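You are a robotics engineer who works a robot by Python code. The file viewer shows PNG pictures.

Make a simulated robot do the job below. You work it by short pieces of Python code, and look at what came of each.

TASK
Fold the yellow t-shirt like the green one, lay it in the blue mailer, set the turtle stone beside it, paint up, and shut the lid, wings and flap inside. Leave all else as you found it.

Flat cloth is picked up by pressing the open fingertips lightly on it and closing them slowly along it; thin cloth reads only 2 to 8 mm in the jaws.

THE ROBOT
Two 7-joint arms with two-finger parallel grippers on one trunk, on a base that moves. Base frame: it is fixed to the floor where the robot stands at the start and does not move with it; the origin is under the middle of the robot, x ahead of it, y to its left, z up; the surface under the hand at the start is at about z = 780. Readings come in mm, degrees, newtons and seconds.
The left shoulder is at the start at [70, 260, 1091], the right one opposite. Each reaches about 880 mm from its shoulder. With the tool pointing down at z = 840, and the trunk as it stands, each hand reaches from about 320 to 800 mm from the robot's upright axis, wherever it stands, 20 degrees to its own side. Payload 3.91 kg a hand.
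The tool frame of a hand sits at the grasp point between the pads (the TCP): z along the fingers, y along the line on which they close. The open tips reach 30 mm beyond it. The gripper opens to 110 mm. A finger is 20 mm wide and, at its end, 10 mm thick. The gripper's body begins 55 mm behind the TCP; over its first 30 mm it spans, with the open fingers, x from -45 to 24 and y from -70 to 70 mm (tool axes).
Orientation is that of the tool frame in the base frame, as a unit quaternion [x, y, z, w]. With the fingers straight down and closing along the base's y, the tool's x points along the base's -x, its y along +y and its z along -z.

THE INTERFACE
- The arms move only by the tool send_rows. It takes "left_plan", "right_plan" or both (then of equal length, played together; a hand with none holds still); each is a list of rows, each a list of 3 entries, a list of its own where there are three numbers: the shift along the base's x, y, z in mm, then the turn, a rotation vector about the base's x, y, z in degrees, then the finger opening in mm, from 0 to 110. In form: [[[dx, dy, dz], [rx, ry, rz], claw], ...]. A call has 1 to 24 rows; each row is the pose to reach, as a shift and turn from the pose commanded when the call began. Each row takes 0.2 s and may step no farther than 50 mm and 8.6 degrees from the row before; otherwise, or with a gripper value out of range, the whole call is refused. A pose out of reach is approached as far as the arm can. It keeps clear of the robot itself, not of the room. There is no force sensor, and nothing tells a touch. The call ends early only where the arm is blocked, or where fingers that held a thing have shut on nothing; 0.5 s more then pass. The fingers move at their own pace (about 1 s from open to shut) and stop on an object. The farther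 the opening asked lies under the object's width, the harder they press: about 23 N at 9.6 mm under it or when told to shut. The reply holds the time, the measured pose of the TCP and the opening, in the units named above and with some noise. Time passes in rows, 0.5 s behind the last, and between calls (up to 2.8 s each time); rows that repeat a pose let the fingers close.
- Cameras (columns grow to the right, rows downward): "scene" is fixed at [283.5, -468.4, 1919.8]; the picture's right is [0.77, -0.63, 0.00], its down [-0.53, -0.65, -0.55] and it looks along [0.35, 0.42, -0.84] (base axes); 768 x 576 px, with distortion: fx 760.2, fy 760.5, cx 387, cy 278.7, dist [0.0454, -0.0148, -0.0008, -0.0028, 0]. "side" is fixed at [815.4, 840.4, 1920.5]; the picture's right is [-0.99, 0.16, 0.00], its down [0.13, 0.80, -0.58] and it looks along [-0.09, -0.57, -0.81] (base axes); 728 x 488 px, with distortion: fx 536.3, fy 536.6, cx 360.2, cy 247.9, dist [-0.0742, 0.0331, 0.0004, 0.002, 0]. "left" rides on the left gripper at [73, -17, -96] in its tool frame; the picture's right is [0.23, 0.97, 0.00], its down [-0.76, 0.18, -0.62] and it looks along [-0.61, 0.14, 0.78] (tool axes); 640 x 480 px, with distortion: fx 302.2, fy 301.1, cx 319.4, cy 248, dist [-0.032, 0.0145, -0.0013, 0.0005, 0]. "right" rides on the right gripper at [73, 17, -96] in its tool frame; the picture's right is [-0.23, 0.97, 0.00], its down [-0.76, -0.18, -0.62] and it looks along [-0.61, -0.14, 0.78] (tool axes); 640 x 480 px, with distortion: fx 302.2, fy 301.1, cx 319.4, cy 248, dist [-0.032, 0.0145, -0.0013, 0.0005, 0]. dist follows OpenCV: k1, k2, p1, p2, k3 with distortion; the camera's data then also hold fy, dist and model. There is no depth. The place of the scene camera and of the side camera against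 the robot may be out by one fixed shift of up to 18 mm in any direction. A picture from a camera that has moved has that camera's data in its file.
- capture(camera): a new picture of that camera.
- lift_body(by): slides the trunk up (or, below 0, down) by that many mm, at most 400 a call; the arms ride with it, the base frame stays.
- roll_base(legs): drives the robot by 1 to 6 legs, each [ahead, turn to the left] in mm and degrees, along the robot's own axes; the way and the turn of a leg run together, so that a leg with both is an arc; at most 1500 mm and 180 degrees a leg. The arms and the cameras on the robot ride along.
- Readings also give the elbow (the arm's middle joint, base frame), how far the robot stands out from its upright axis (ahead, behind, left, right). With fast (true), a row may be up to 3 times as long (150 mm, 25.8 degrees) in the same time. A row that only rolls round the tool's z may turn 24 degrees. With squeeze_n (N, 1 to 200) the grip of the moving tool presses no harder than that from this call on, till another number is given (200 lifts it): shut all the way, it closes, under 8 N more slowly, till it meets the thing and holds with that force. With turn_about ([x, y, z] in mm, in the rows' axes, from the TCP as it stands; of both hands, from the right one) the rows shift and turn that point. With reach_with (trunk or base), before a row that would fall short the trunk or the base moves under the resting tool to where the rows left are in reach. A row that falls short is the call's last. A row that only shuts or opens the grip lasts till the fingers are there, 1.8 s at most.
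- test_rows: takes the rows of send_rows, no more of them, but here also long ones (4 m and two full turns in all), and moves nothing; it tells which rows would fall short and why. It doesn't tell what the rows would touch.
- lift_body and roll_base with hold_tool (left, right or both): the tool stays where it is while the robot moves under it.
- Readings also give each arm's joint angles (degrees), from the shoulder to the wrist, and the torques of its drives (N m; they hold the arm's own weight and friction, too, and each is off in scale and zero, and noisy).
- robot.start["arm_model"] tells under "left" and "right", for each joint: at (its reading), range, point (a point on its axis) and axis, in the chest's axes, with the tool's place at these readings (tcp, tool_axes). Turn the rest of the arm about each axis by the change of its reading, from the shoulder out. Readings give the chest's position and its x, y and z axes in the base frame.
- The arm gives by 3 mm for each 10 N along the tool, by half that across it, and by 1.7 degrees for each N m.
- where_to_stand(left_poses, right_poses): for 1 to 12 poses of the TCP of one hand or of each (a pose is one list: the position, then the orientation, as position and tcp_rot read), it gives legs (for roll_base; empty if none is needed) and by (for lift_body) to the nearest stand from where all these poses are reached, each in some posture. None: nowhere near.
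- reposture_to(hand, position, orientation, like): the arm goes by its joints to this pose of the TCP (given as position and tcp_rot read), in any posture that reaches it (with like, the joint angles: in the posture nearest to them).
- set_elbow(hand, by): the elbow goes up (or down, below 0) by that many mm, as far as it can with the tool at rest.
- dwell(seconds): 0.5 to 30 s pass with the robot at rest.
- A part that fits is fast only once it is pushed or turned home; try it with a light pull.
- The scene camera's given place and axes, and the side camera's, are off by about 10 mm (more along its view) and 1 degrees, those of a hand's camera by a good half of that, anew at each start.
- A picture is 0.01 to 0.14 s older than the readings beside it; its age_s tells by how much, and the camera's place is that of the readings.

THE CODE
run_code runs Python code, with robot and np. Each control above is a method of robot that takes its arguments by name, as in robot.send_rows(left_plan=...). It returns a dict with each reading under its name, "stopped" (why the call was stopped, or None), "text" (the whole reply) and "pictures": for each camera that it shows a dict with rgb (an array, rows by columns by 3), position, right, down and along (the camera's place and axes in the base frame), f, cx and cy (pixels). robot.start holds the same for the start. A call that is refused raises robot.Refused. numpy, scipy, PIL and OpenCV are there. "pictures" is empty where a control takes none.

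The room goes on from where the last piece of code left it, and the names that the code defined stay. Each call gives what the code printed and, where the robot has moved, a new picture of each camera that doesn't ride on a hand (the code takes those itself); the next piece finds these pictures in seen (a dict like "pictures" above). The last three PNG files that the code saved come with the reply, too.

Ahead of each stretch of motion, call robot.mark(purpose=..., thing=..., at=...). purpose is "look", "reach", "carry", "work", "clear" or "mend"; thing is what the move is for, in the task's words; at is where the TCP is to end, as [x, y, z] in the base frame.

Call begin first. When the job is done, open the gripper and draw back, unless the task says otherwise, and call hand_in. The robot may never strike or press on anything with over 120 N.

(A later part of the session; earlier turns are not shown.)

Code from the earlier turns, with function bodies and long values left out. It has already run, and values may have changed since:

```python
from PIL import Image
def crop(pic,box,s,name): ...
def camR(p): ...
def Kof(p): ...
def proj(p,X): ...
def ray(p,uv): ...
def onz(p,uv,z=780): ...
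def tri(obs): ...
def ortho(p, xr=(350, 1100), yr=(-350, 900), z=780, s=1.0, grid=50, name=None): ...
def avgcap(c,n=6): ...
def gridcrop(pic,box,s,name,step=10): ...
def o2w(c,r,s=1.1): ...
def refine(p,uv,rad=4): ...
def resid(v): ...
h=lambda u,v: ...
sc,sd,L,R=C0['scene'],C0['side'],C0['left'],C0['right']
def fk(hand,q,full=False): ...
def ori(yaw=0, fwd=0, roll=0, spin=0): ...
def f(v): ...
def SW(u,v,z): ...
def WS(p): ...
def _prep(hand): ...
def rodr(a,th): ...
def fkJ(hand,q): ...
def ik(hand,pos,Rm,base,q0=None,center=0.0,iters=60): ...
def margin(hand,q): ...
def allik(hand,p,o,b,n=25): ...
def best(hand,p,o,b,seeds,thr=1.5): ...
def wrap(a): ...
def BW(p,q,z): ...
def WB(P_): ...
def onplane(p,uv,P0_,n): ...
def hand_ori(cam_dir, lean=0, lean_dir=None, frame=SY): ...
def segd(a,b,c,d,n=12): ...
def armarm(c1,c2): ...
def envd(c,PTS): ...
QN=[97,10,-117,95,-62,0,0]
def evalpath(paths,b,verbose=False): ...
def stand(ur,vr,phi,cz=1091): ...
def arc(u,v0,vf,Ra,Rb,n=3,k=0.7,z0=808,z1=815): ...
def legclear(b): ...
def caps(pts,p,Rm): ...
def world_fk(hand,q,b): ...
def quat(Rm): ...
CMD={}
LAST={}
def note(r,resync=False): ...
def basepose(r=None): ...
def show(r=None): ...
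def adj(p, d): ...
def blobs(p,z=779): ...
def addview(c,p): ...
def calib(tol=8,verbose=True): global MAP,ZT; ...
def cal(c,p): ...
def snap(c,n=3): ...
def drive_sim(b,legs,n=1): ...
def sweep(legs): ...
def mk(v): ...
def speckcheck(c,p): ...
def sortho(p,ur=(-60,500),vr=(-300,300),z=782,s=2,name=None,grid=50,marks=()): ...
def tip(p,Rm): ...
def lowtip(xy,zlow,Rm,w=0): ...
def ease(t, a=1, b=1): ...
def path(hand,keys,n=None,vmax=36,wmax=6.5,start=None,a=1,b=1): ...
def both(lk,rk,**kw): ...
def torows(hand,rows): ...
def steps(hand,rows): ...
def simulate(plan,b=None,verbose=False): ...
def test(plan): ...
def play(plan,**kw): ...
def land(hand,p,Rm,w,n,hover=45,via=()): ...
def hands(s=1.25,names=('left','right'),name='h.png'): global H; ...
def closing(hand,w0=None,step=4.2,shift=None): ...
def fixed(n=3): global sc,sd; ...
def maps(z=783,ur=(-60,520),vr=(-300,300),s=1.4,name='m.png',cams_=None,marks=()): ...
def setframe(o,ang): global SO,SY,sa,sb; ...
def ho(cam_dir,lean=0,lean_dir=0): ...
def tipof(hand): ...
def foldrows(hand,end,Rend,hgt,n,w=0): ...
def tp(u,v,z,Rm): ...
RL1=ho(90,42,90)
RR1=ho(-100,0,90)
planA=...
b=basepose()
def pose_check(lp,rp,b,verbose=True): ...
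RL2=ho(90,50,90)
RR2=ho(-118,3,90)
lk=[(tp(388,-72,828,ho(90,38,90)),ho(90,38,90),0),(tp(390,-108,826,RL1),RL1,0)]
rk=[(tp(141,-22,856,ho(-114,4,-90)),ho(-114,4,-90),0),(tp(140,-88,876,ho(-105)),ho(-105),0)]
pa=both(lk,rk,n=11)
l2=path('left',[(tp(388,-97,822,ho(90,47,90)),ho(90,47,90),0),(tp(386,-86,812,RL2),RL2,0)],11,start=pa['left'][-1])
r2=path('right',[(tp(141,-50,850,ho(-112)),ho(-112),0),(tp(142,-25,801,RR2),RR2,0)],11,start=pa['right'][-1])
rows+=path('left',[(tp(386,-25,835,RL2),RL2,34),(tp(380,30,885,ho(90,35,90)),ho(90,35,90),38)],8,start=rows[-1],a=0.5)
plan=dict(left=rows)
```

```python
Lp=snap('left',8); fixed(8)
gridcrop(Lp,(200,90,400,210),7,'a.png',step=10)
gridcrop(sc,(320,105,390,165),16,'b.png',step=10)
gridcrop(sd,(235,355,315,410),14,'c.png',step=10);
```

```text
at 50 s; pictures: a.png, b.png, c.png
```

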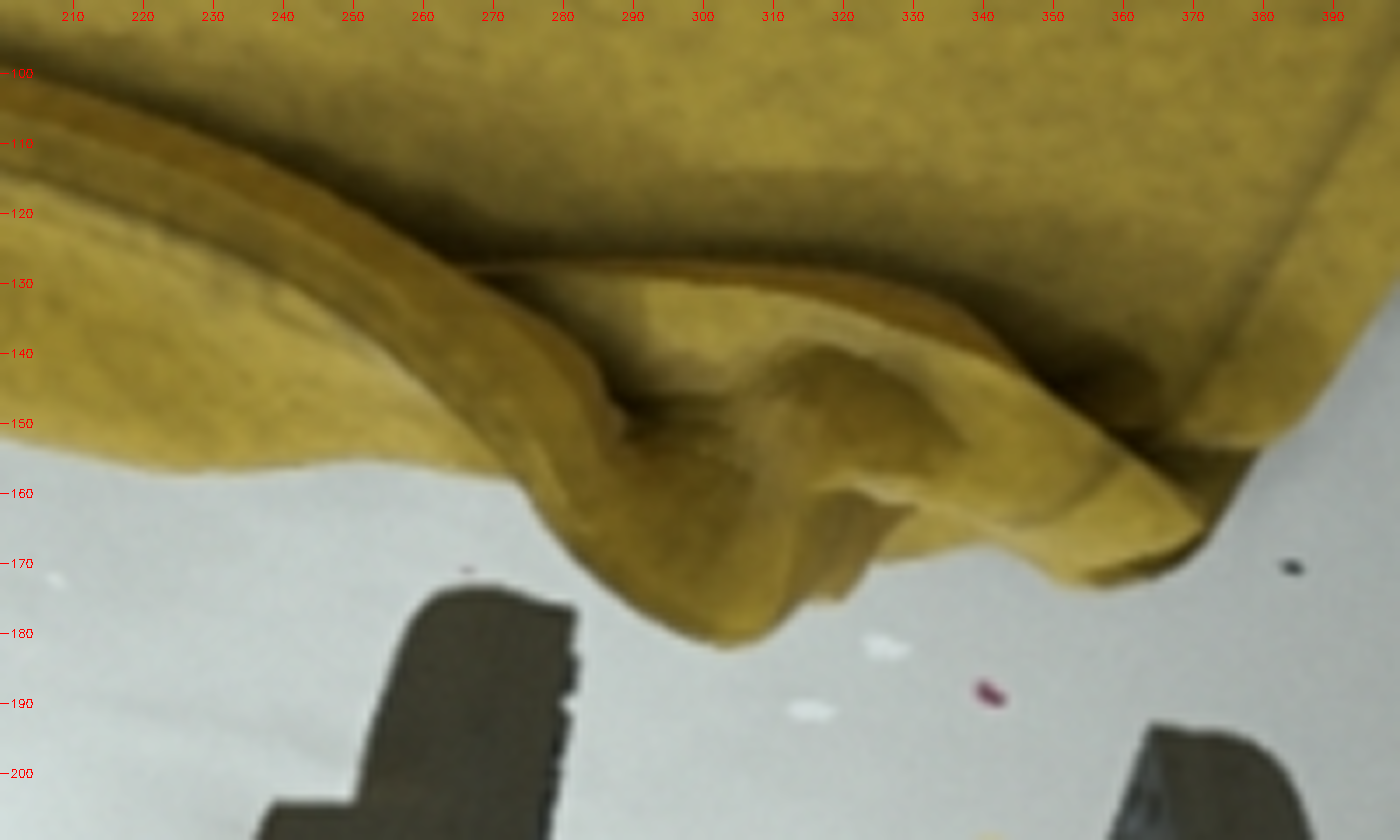

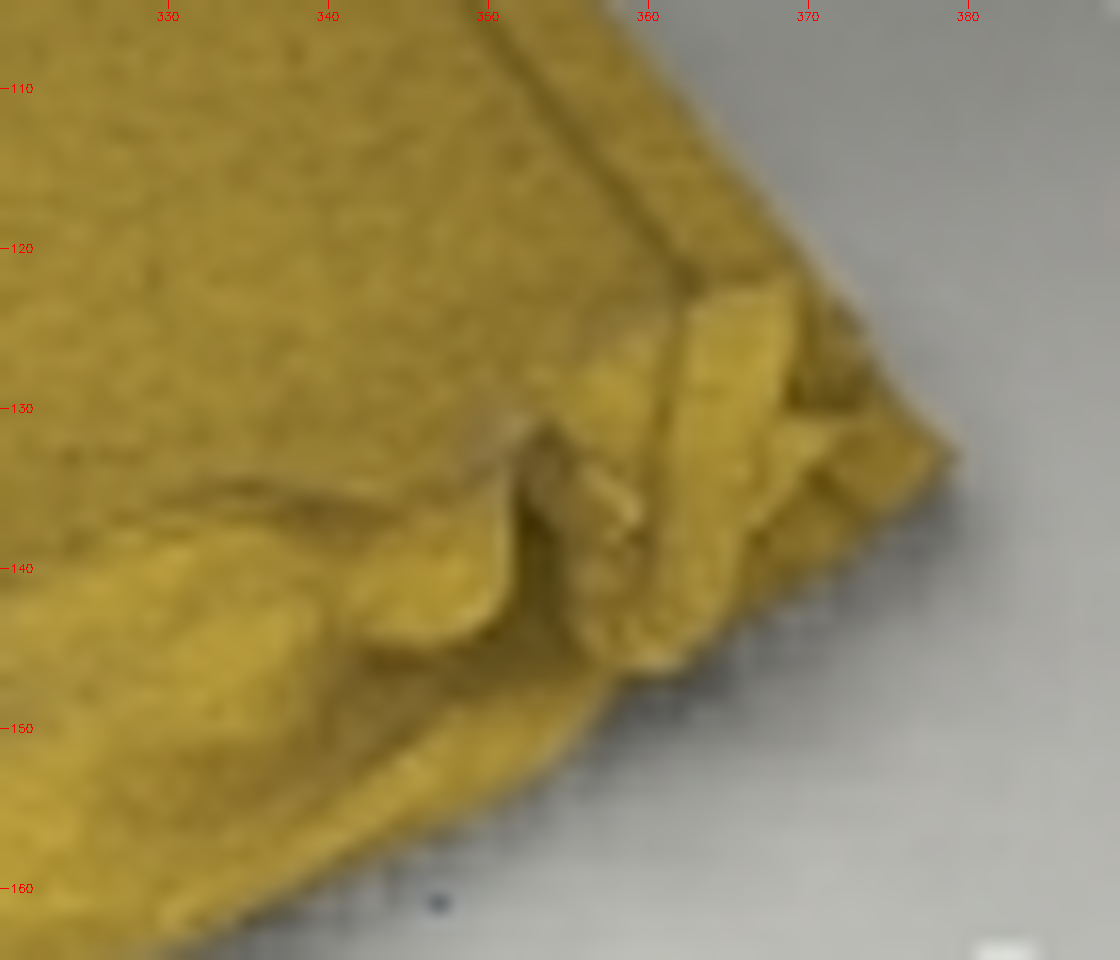

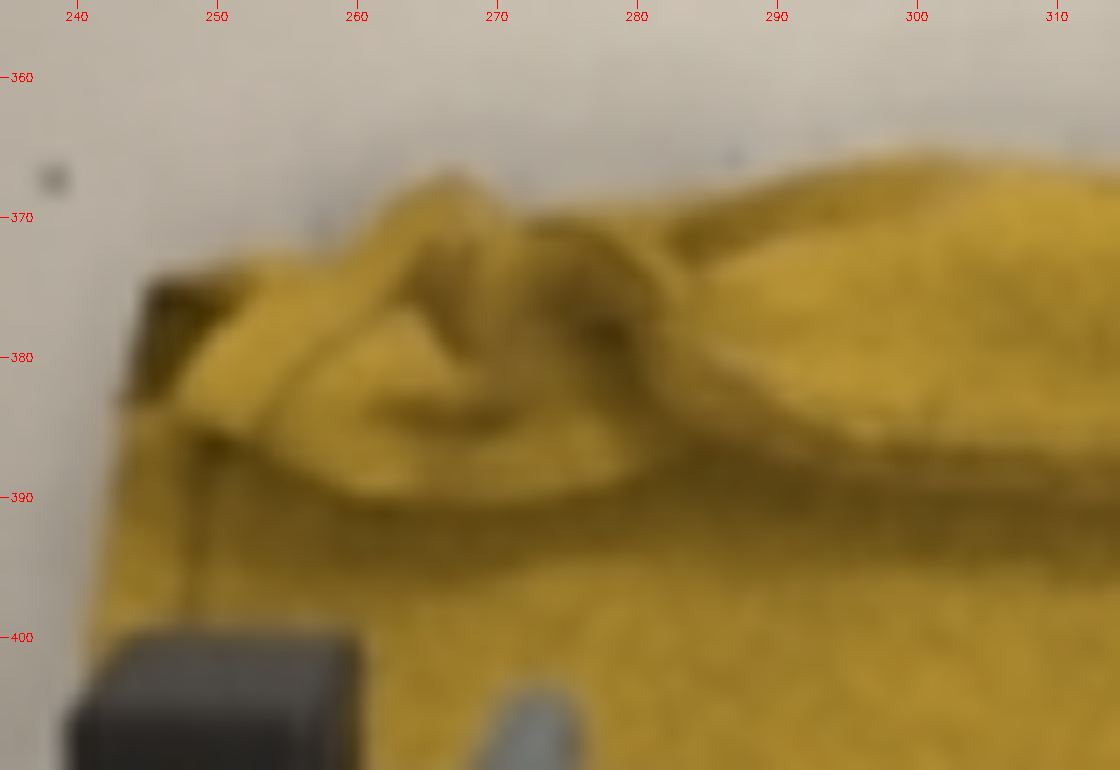

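```python
def T(*obs):
    X,e=tri(obs); return np.r_[WS(X),X[2]].round(1),e
print('loop hem end',T((Lp,(371,164)),(sc,(368.5,122.5)),(sd,(247,384))))
print('stitch',T((Lp,(360,154)),(sc,(363,123.5)),(sd,(253.5,386))))
print('corner',T((Lp,(318,175)),(sc,(360,146.5)),(sd,(266.5,367.3))),T((sc,(360,146.5)),(sd,(266.5,367.3))))
print('dimple',T((Lp,(320,158)),(sc,(359,136)),(sd,(263.5,377))))
print('fin top',T((Lp,(303,180)),(sd,(274,371))),T((Lp,(303,180)),(sc,(352,133))),T((Lp,(303,180)),(sc,(360,146))),T((Lp,(303,181)),(sd,(266.5,367.3))))
print('valley',T((Lp,(289,150)),(sd,(278,378.5))))
print('near bump',T((Lp,(278,160)),(sd,(282,376))),T((sc,(351,141)),(sd,(282,376))))
ims=[]
for z in (795,805,815):
    ims.append(np.vstack([sortho(p,(320,460),(-120,0),z,3.4,grid=20) for p in (sc,sd,Lp)]))
Image.fromarray(np.hstack(ims)).save('a.png')
```

```text
loop hem end (array([429.3, -49.4, 804.3]), array([1.4, 1.2, 1.4]))
stitch (array([417.4, -45.2, 801.6]), array([0.6, 1. , 1.7]))
corner (array([389.8, -91.3, 798.1]), array([4. , 5.4, 3.7])) (array([390.1, -89.8, 792.8]), array([3.5, 3.5]))
dimple (array([393.8, -67.9, 798.4]), array([5.2, 2.4, 3.4]))
fin top (array([374.4, -71.9, 820.3]), array([2.6, 2.6])) (array([377.5, -73.6, 820.1]), array([0.4, 0.4])) (array([ 379.8, -100. ,  806.2]), array([1.1, 1.1])) (array([383.1, -79.7, 818.8]), array([5.6, 5.6]))
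valley (array([362.8, -61.7, 801.8]), array([1.9, 1.9]))
near bump (array([354.2, -63.8, 811.7]), array([0.8, 0.8])) (array([366.1, -72.2, 798. ]), array([9.2, 9.2]))
at 50 s; pictures: a.png
```

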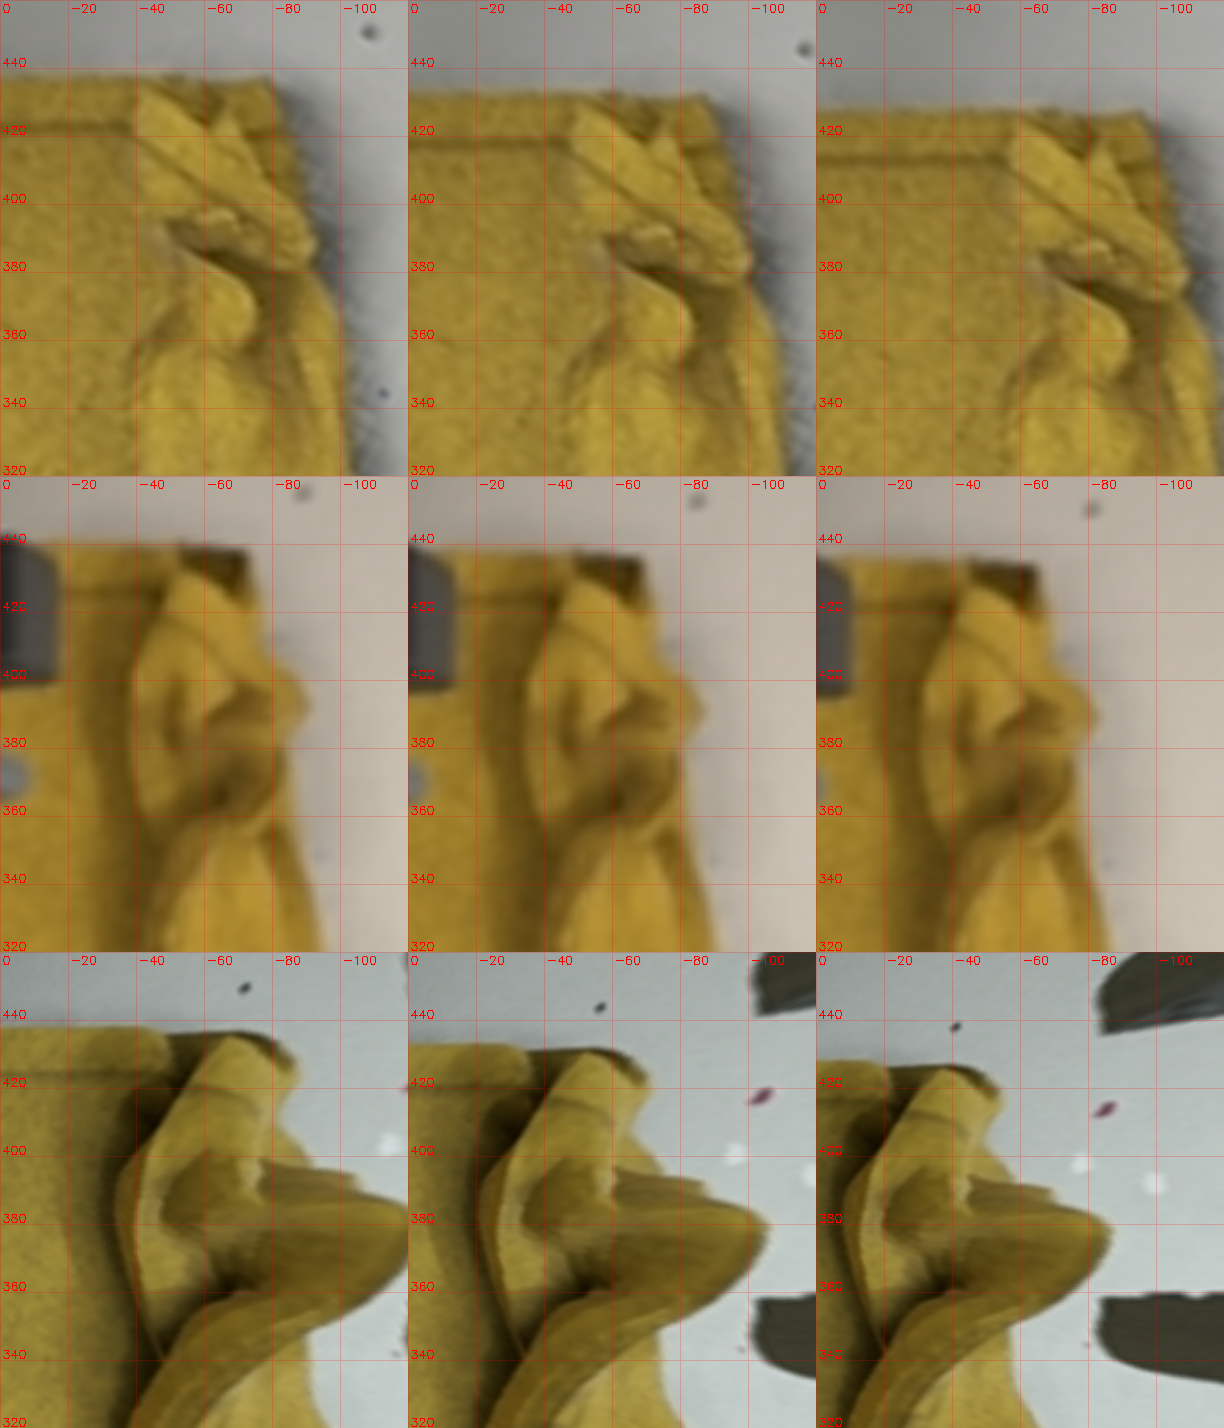

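```python
RLf=ho(90,22,-90)
pf=tp(377,-74,805,RLf)
lrows=path('left',[(tp(378,-50,870,ho(90,0,90)),ho(90,0,90),40),(pf-RLf[:,2]*28,RLf,40),(pf,RLf,40)],16)
RRk=ho(-95,0,0)
p0=tipof('right'); u0,v0=WS(p0)
rrows=[(CMD['right'][0],RR2,12),(tp(u0,v0+2,803,RR2),RR2,24),(tp(u0,v0+4,808,RR2),RR2,30)]
rrows+=path('right',[(tp(u0-5,v0-5,850,RR2),RR2,34),(tp(60,-240,880,RRk),RRk,38)],13,start=rrows[-1],a=0.6)
plan=dict(left=lrows,right=rrows); print(simulate(plan)); print(test(plan))
RLs=ho(58,35,-122)
print(pose_check((tp(142,-28,800,RLs),RLs),rrows[-1],basepose()))
```

```text
{'left': {'n': 16, 'step': [14.8, 4.8], 'margin': -37, 'j7': (59, 72), 'lid': 150, 'shelf': 93}, 'right': {'n': 16, 'step': [28.0, 2.5], 'margin': 6, 'j7': (106, 130), 'lid': 108, 'shelf': 47}, 'aa': 8}
left hand would fall short: row 11, 12, 13, 14, 15, 16 (row 11: joint 3 at its end (1 is at the shoulder); short by 6.0 mm and 2.0 degrees; no clear posture reaches the last pose from here; it does with the base 200.0 mm ahead and 0.0 to the left and the trunk moved by 300.0; it does with the tool turned by [-24.0, -16.0, -8.0] degrees about the base axes; with reach_with the robot looks for a place from which the rows are in reach)
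left [695. 452. 825.] [ 110.  -22. -120.  106.  -83.   15.   97.] 6.6 [ 702.  504. 1192.]
right [592. 269. 910.] [ 122.   23. -113.  138.  -62.   13.  107.] 0.1 [ 527.   61. 1274.]
{'left': [-7], 'left_env': (187, 96), 'right': [6], 'right_env': (108, 106), 'aa': [-17]}
at 50 s; pictures: scene, side
```

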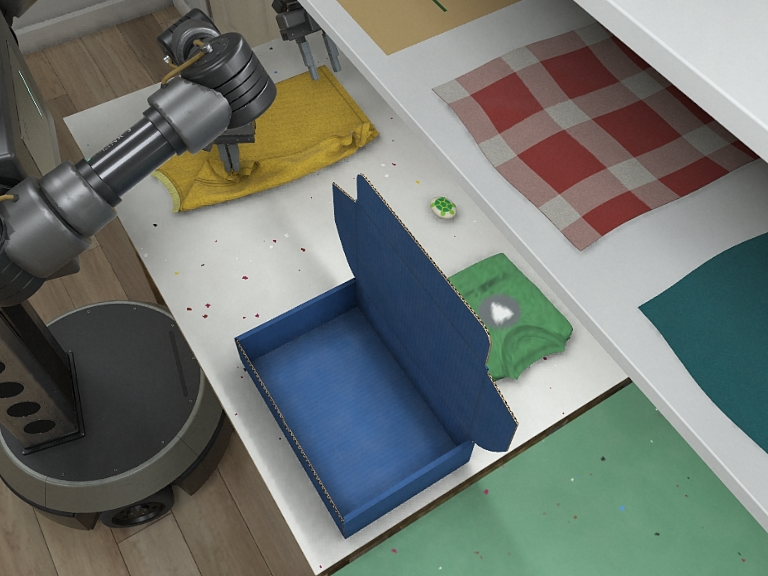

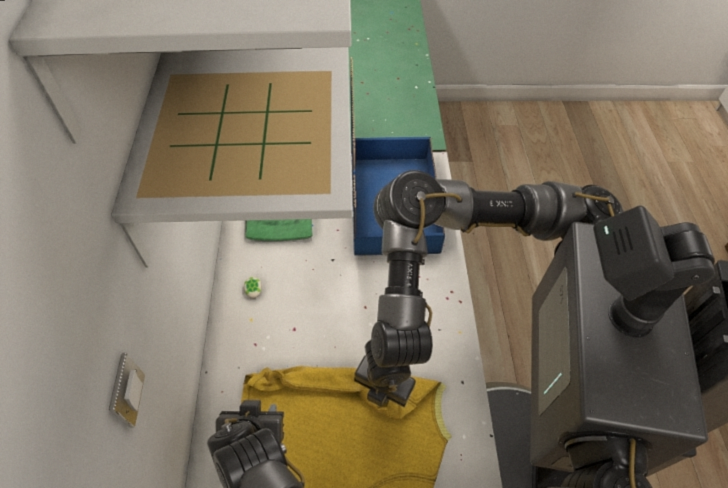

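```python
b=basepose()
def lm(hand,u,v,z,Rm,b,q0=None):
    q=np.array(LAST[hand+'_joint angles'] if q0 is None else q0,float)
    q,e,pts=ik(hand,tp(u,v,z,Rm),Rm,b,q,center=8,iters=60); 
    return (int(min(margin(hand,q),q[3]-15)) if e<1.5 else -int(e))
for hd in (-28,-34,-40,-46):
    bb_=[b[0],b[1],hd,b[3]]
    print(hd,'hem',[lm('left',377,-74,805,ho(90,l,-90),bb_) for l in (10,20,30,40)],[lm('left',390,-25,820,ho(90,l,90),bb_) for l in (45,58)],
      'slv',[lm('left',142,-28,800,ho(58,l,-122),bb_) for l in (25,35,45,55)],[lm('left',150,50,830,ho(58,l,58),bb_) for l in (45,60)])
    print('    Lslv',[lm('left',150,220,782,ho(58,l,58),bb_) for l in (30,42)],[lm('left',150,-30,830,ho(122,l,-58),bb_) for l in (30,45,60,70)],
      'Lhem',[lm('left',400,158,782,ho(90,l,90),bb_) for l in (30,42)],[lm('left',390,25,820,ho(90,l,-90),bb_) for l in (30,45,60)])
```

```text
-28 hem [12, -3, -29, -62] [44, 51] slv [12, 3, -12, -45] [18, 25]
    Lslv [17, 25] [17, 4, -34, -64] Lhem [29, 39] [-4, -43, -85]
-34 hem [14, 4, -14, -40] [45, 50] slv [16, 8, 1, -25] [13, 20]
    Lslv [14, 22] [17, 7, -21, -51] Lhem [29, 39] [1, -36, -80]
-40 hem [14, 7, -2, -30] [44, 45] slv [12, 13, 5, -4] [9, 16]
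    Lslv [11, 20] [17, 9, -8, -38] Lhem [27, 40] [1, -30, -76]
-46 hem [13, 8, 1, -22] [39, 40] slv [6, 11, 10, 3] [6, 14]
    Lslv [10, 19] [17, 11, 1, -25] Lhem [26, 40] [1, -29, -75]
at 50 s; pictures: none, as the robot has not moved
```

```python
for cz in (980,1091,1180,1260):
  for hd in (-34,-42):
    bb_=[b[0],b[1],hd,cz]
    print(cz,hd,'hem',[lm('left',377,-74,805,ho(90,l,-90),bb_) for l in (10,20,30,40)],[lm('left',390,-25,820,ho(90,l,90),bb_) for l in (45,58)],
      'slv',[lm('left',142,-28,800,ho(58,l,-122),bb_) for l in (25,35,45,55)],[lm('left',150,50,830,ho(58,l,58),bb_) for l in (45,60)],
    'Lslv',[lm('left',150,220,782,ho(58,l,58),bb_) for l in (30,42)],[lm('left',150,-30,830,ho(122,l,-58),bb_) for l in (30,45,60,70)],
      'Lhem',[lm('left',400,158,782,ho(90,l,90),bb_) for l in (30,42)],[lm('left',390,25,820,ho(90,l,-90),bb_) for l in (30,45,60)])
q,e,pts=ik('left',tp(390,25,820,ho(90,45,-90)),ho(90,45,-90),[b[0],b[1],-40,1091],QN,center=8); print(q,e)
for q,pts in allik('left',tp(390,25,820,ho(90,45,-90)),ho(90,45,-90),[b[0],b[1],-40,1091],30): print(q.round(0),margin('left',q),pts[3].round(0))
```

```text
980 -34 hem [9, 1, -24, -50] [36, 45] slv [16, 12, 3, -13] [10, 14] Lslv [1, 7] [17, 3, -44, -58] Lhem [19, 26] [-11, -49, -90]
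980 -42 hem [10, 1, -14, -41] [34, 39] slv [7, 11, 10, 2] [4, 9] Lslv [6, 14] [17, 7, -15, -42] Lhem [11, 19] [-9, -49, -92]
1091 -34 hem [14, 4, -14, -40] [45, 50] slv [16, 8, 1, -25] [13, 20] Lslv [14, 22] [17, 7, -21, -51] Lhem [29, 39] [1, -36, -80]
1091 -42 hem [14, 7, 1, -27] [42, 43] slv [10, 13, 7, 1] [8, 15] Lslv [11, 20] [17, 10, -4, -34] Lhem [27, 40] [1, -29, -76]
1180 -34 hem [14, 6, -14, -40] [48, 50] slv [13, 7, 1, -32] [21, 29] Lslv [22, 31] [16, 6, -25, -75] Lhem [38, 45] [2, -30, -76]
1180 -42 hem [15, 11, 1, -24] [47, 49] slv [13, 10, 6, -4] [16, 25] Lslv [19, 28] [17, 9, -7, -37] Lhem [41, 44] [5, -19, -66]
1260 -34 hem [14, -2, -27, -54] [47, 49] slv [11, 6, -4, -36] [31, 40] Lslv [32, 41] [15, 3, -34, -66] Lhem [43, 44] [4, -31, -75]
1260 -42 hem [16, 11, -3, -28] [47, 49] slv [11, 7, 2, -19] [26, 36] Lslv [30, 39] [16, 8, -15, -47] Lhem [43, 44] [8, -16, -62]
[ 107.     7.9 -146.    74.5  -83.    26.2   80.2] 30.98421266894929
at 50 s; pictures: none, as the robot has not moved
```

```python
b=basepose(); HD1=-39.0
def rotb(p,Rm,ang,b):
    Rz=rodr([0,0,1],np.radians(ang)); c=np.array([b[0],b[1],0]); return c+Rz@(np.asarray(p)-c),Rz@Rm
def RW(x,y,z,b=None):
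    b=b or basepose(); return np.array([b[0],b[1],0])+rodr([0,0,1],np.radians(b[2]))@np.array([x,y,z],float)
RLf=ho(-90,22,-90); pf=tp(377,-74,805,RLf)
ph,Rh=rotb(pf-RLf[:,2]*70,RLf,b[2]-HD1,b)
Rmid=ho(10,5,90)
lrows=path('left',[(tp(365,90,885,Rmid),Rmid,40),(ph,Rh,40)],24,wmax=6)
RRk=hand_ori(-80,frame=b[2]); pk=RW(400,-270,935)
p0=tipof('right'); u0,v0=WS(p0)
rrows=[(CMD['right'][0],RR2,12),(tp(u0,v0+2,803,RR2),RR2,24),(tp(u0,v0+4,808,RR2),RR2,30)]
rrows+=path('right',[(tp(u0-5,v0-5,850,RR2),RR2,34),(pk,RRk,38)],21,start=rrows[-1],a=0.6)
plan=dict(left=lrows,right=rrows); print(simulate(plan)); print(test(plan) if steps('left',lrows)[1]<8.6 else 'step')
```

```text
{'left': {'n': 24, 'step': [4.7, 8.8], 'margin': 1, 'j7': (-105, 66), 'lid': 316, 'shelf': 143}, 'right': {'n': 24, 'step': [24.4, 1.8], 'margin': 8, 'j7': (79, 130), 'lid': 49, 'shelf': 47}, 'aa': 123}
step
at 50 s; pictures: none, as the robot has not moved
```

```python
Rh0=ho(-90,8,-90); ph,Rh=rotb(tp(375,-70,872,Rh0),Rh0,b[2]-HD1,b)
Rmid=ho(10,12,90)
lrows=path('left',[(tp(365,90,885,Rmid),Rmid,40),(ph,Rh,40)],24,wmax=6,a=0.7,b=0.7)
plan=dict(left=lrows,right=rrows); print(simulate(plan)); print(test(plan))
robot.mark(purpose='clear',thing='yellow t-shirt',at=pk.tolist())
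play(plan)
print(sweep([[0,HD1-basepose()[2]]]))
robot.mark(purpose='mend',thing='yellow t-shirt',at=pf.tolist())
r=robot.roll_base(legs=[[0,round(HD1-basepose()[2],1)]]); note(r,True); show()
hands(names=('left',),s=2); maps(z=790)
```

```text
{'left': {'n': 24, 'step': [4.9, 8.1], 'margin': 13, 'j7': (-93, 66), 'lid': 401, 'shelf': 187}, 'right': {'n': 24, 'step': [24.4, 1.8], 'margin': 8, 'j7': (79, 130), 'lid': 49, 'shelf': 47}, 'aa': 123}
every row is in reach
t 54.9 stopped None base [ 298.2  548.6  -19.6 1092.6]
left [948.8 600.9 901.3] dev [ 0.3 -0.3 -0.4] [ 0.1  0.  -0. ] w 40.1 q [ 117.   17. -133.   80.  -69.   31.  -93.] elb [800.0, 741.0, 1240.0] tq [24.57, -1.72, 5.39, -3.53, -0.24, 0.03, -0.29]
right [584.7 159.8 934.5] dev [ 0.  -0.2 -0.5] [ 0.2 -0.  -0.1] w 37.2 q [ 126.   42. -116.  134.  -71.   18.   80.] elb [437.0, -21.0, 1259.0] tq [18.24, -4.4, 7.75, -2.84, -0.16, 0.0, 0.17]
[60. 81. 29.]
t 57.0 stopped None base [ 298.4  548.6  -39.  1092.6]
left [930.  382.  901.3] dev [0. 0. 0.] [0. 0. 0.] w 40.1 q [ 117.   17. -133.   80.  -69.   31.  -93.] elb [835.0, 563.0, 1240.0] tq [24.46, -0.83, 5.54, -3.41, -0.25, -0.04, -0.3]
right [439.7  86.7 934.6] dev [0. 0. 0.] [0. 0. 0.] w 37.2 q [ 126.   42. -116.  134.  -71.   18.   80.] elb [240.0, -35.0, 1260.0] tq [18.13, -2.94, 7.53, -3.18, -0.03, -0.04, 0.07]
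at 57 s; pictures: scene, side, h.png, m.png
```

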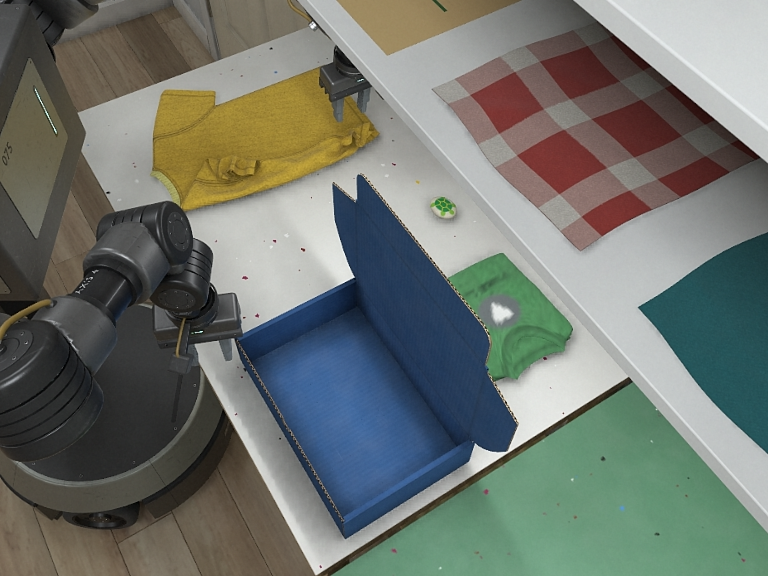

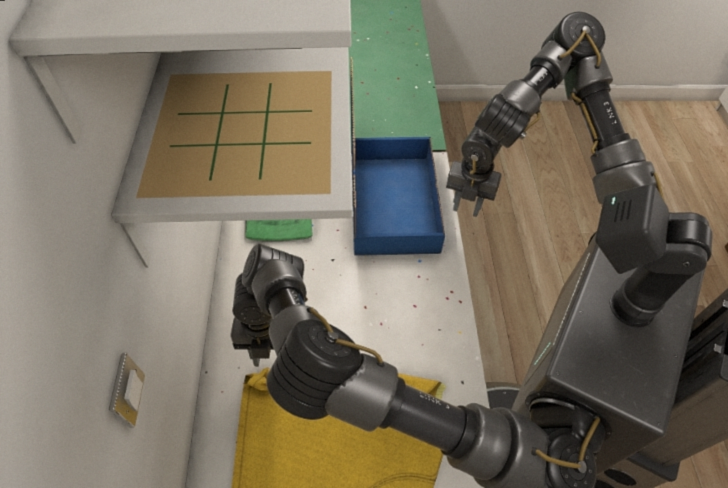

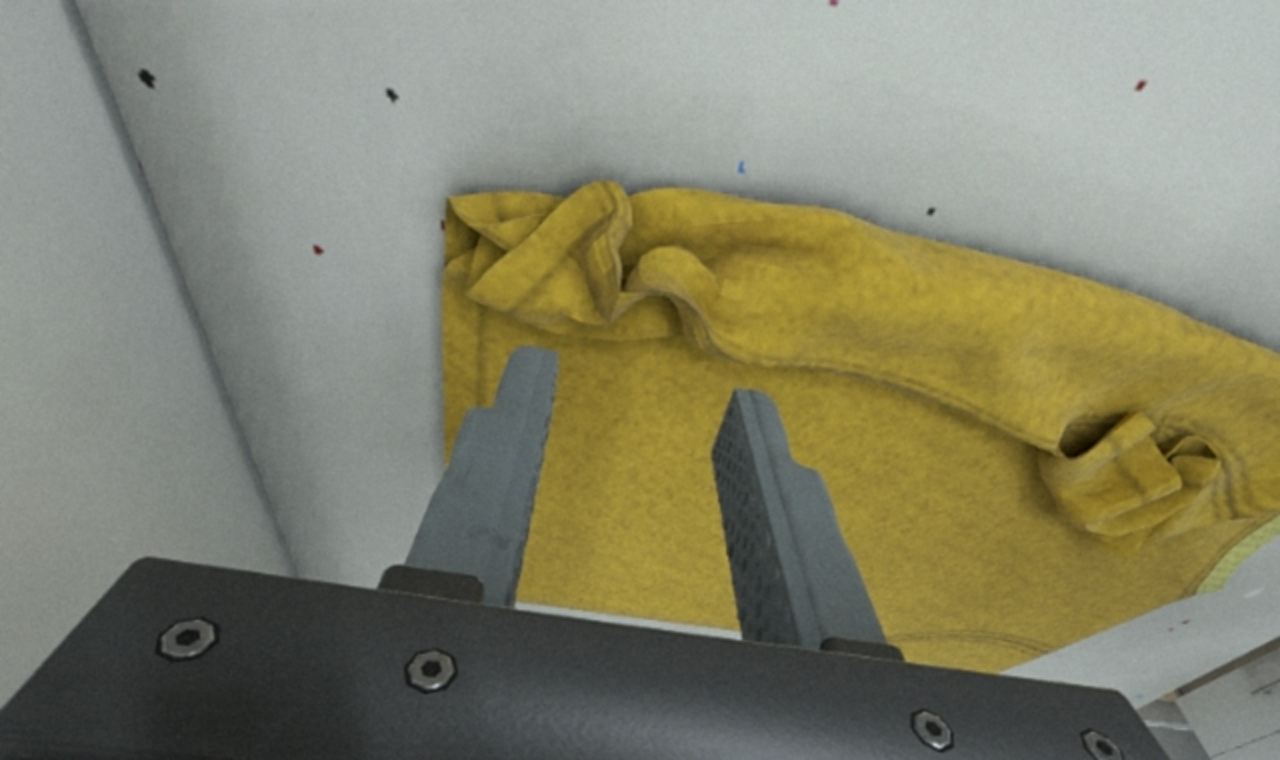

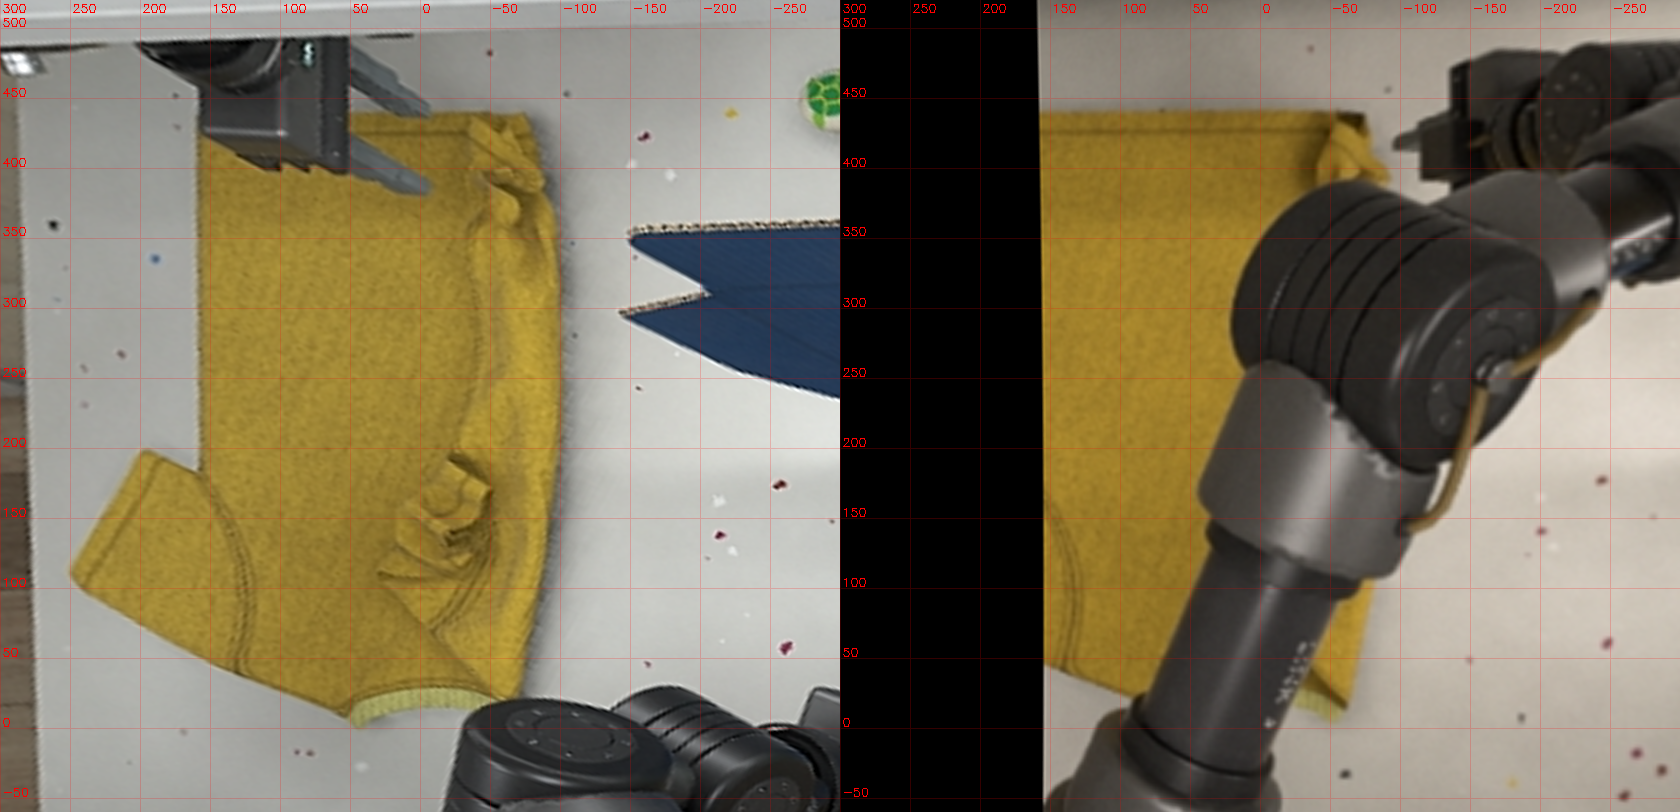

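```python
Lq=snap('left',8); fixed(8)
gridcrop(Lq,(210,80,390,190),8,'a.png',step=10)
gridcrop(Lq,(500,180,640,290),9,'b.png',step=10)
gridcrop(sc,(195,140,275,195),16,'c.png',step=10);
print('loop hem end',T((Lq,(234.5,146.5)),(Lp,(371,164)),(sc,(368.5,122.5))))
print('corner',T((Lq,(303,91)),(sc,(360,146.5))),T((Lq,(303,91)),(sd,(266.5,367.3))),T((Lq,(303,91)),(Lp,(318,175))))
print('fin',T((Lq,(320,142)),(Lp,(303,180))),T((Lq,(333,124)),(sc,(349,144))),T((Lq,(308,160)),(sc,(353.5,131))))
```

```text
loop hem end (array([429. , -50.1, 805.1]), array([0.8, 0.7, 1.3]))
corner (array([390.6, -85.2, 785.6]), array([1.6, 1.6])) (array([392.4, -89.9, 795.7]), array([0.7, 0.7])) (array([391.7, -92.2, 801.6]), array([0.1, 0.1]))
fin (array([376.9, -72.9, 820.3]), array([0.1, 0.1])) (array([369.3, -74.7, 795.2]), array([0.5, 0.5])) (array([383.2, -63. , 818. ]), array([4.5, 4.5]))
at 57 s; pictures: a.png, b.png, c.png
```

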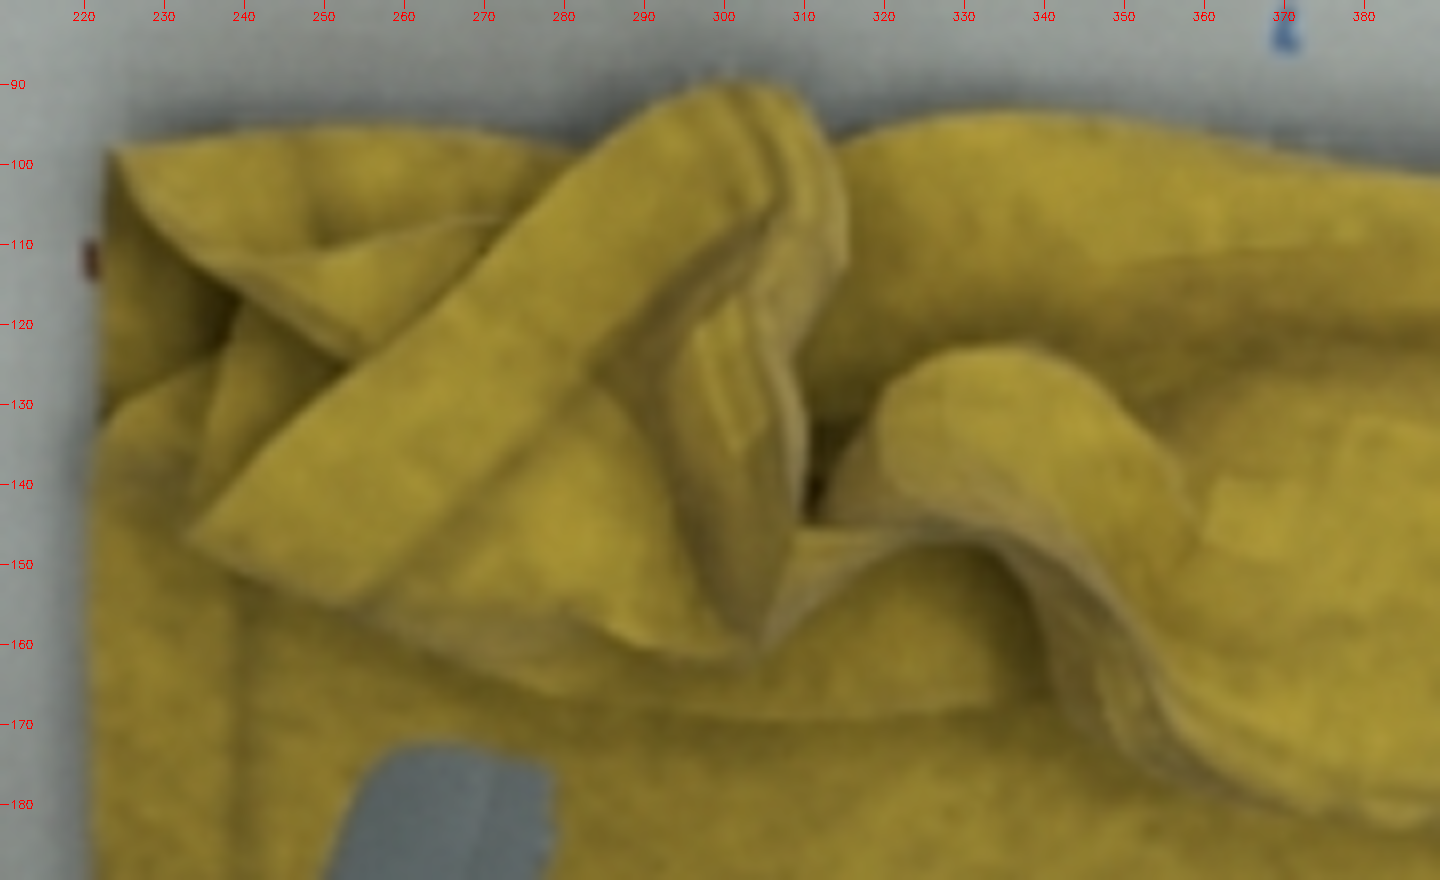

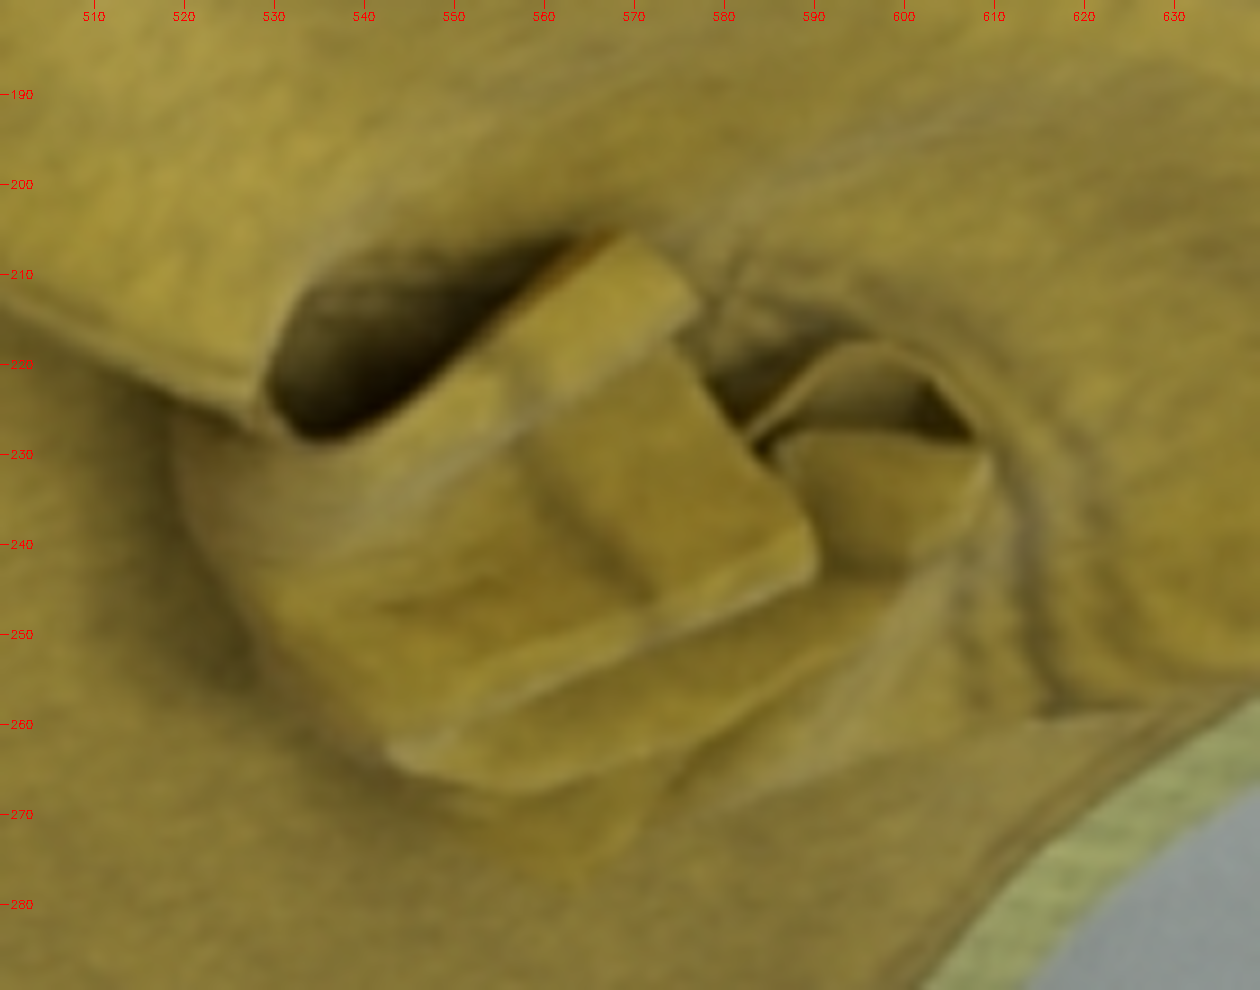

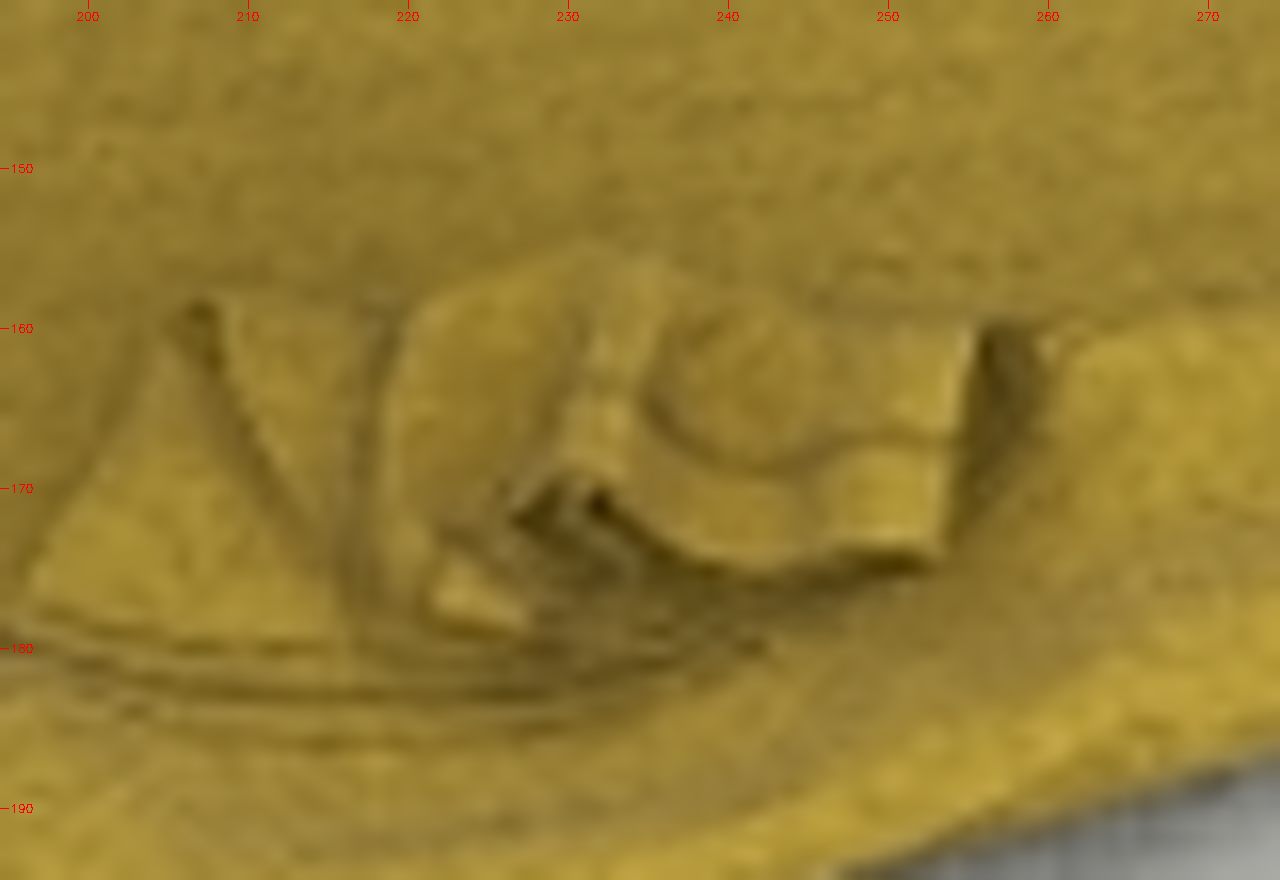

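```python
RLf=ho(-90,22,-90); pf=tp(394,-86,795.5,RLf)
rows=path('left',[(pf-RLf[:,2]*30,RLf,32),(pf,RLf,32)],10)
plan=dict(left=rows); print(simulate(plan)); t=test(plan); print(t)
if 'every row' in t:
    robot.mark(purpose='mend',thing='yellow t-shirt',at=pf.tolist()); play(plan); hands(names=('left',),s=2)
    fixed(); gridcrop(sc,(320,95,400,165),12,'b.png',step=10)
```

```text
{'left': {'n': 10, 'step': [10.6, 2.4], 'margin': 1, 'j7': (-109, -94), 'lid': 130, 'shelf': 68}, 'aa': 335}
every row is in reach
t 59.3 stopped None base [ 298.2  548.3  -39.  1092.6]
left [943.3 356.1 823.3] dev [-0.9 -0.3 -0. ] [-0.  -0.1 -0.2] w 31.1 q [ 103.   -1. -146.   53.  -75.   39. -105.] elb [793.0, 454.0, 1151.0] tq [27.22, 0.9, 2.61, -4.12, -0.58, -0.2, -0.21]
right [439.5  86.4 934.5] dev [-0.2 -0.3 -0.1] [0. 0. 0.] w 37.2 q [ 126.   42. -116.  134.  -71.   18.   80.] elb [240.0, -35.0, 1259.0] tq [18.91, -4.01, 7.17, -2.76, -0.05, 0.02, 0.14]
at 59 s; pictures: scene, side, h.png, b.png
```

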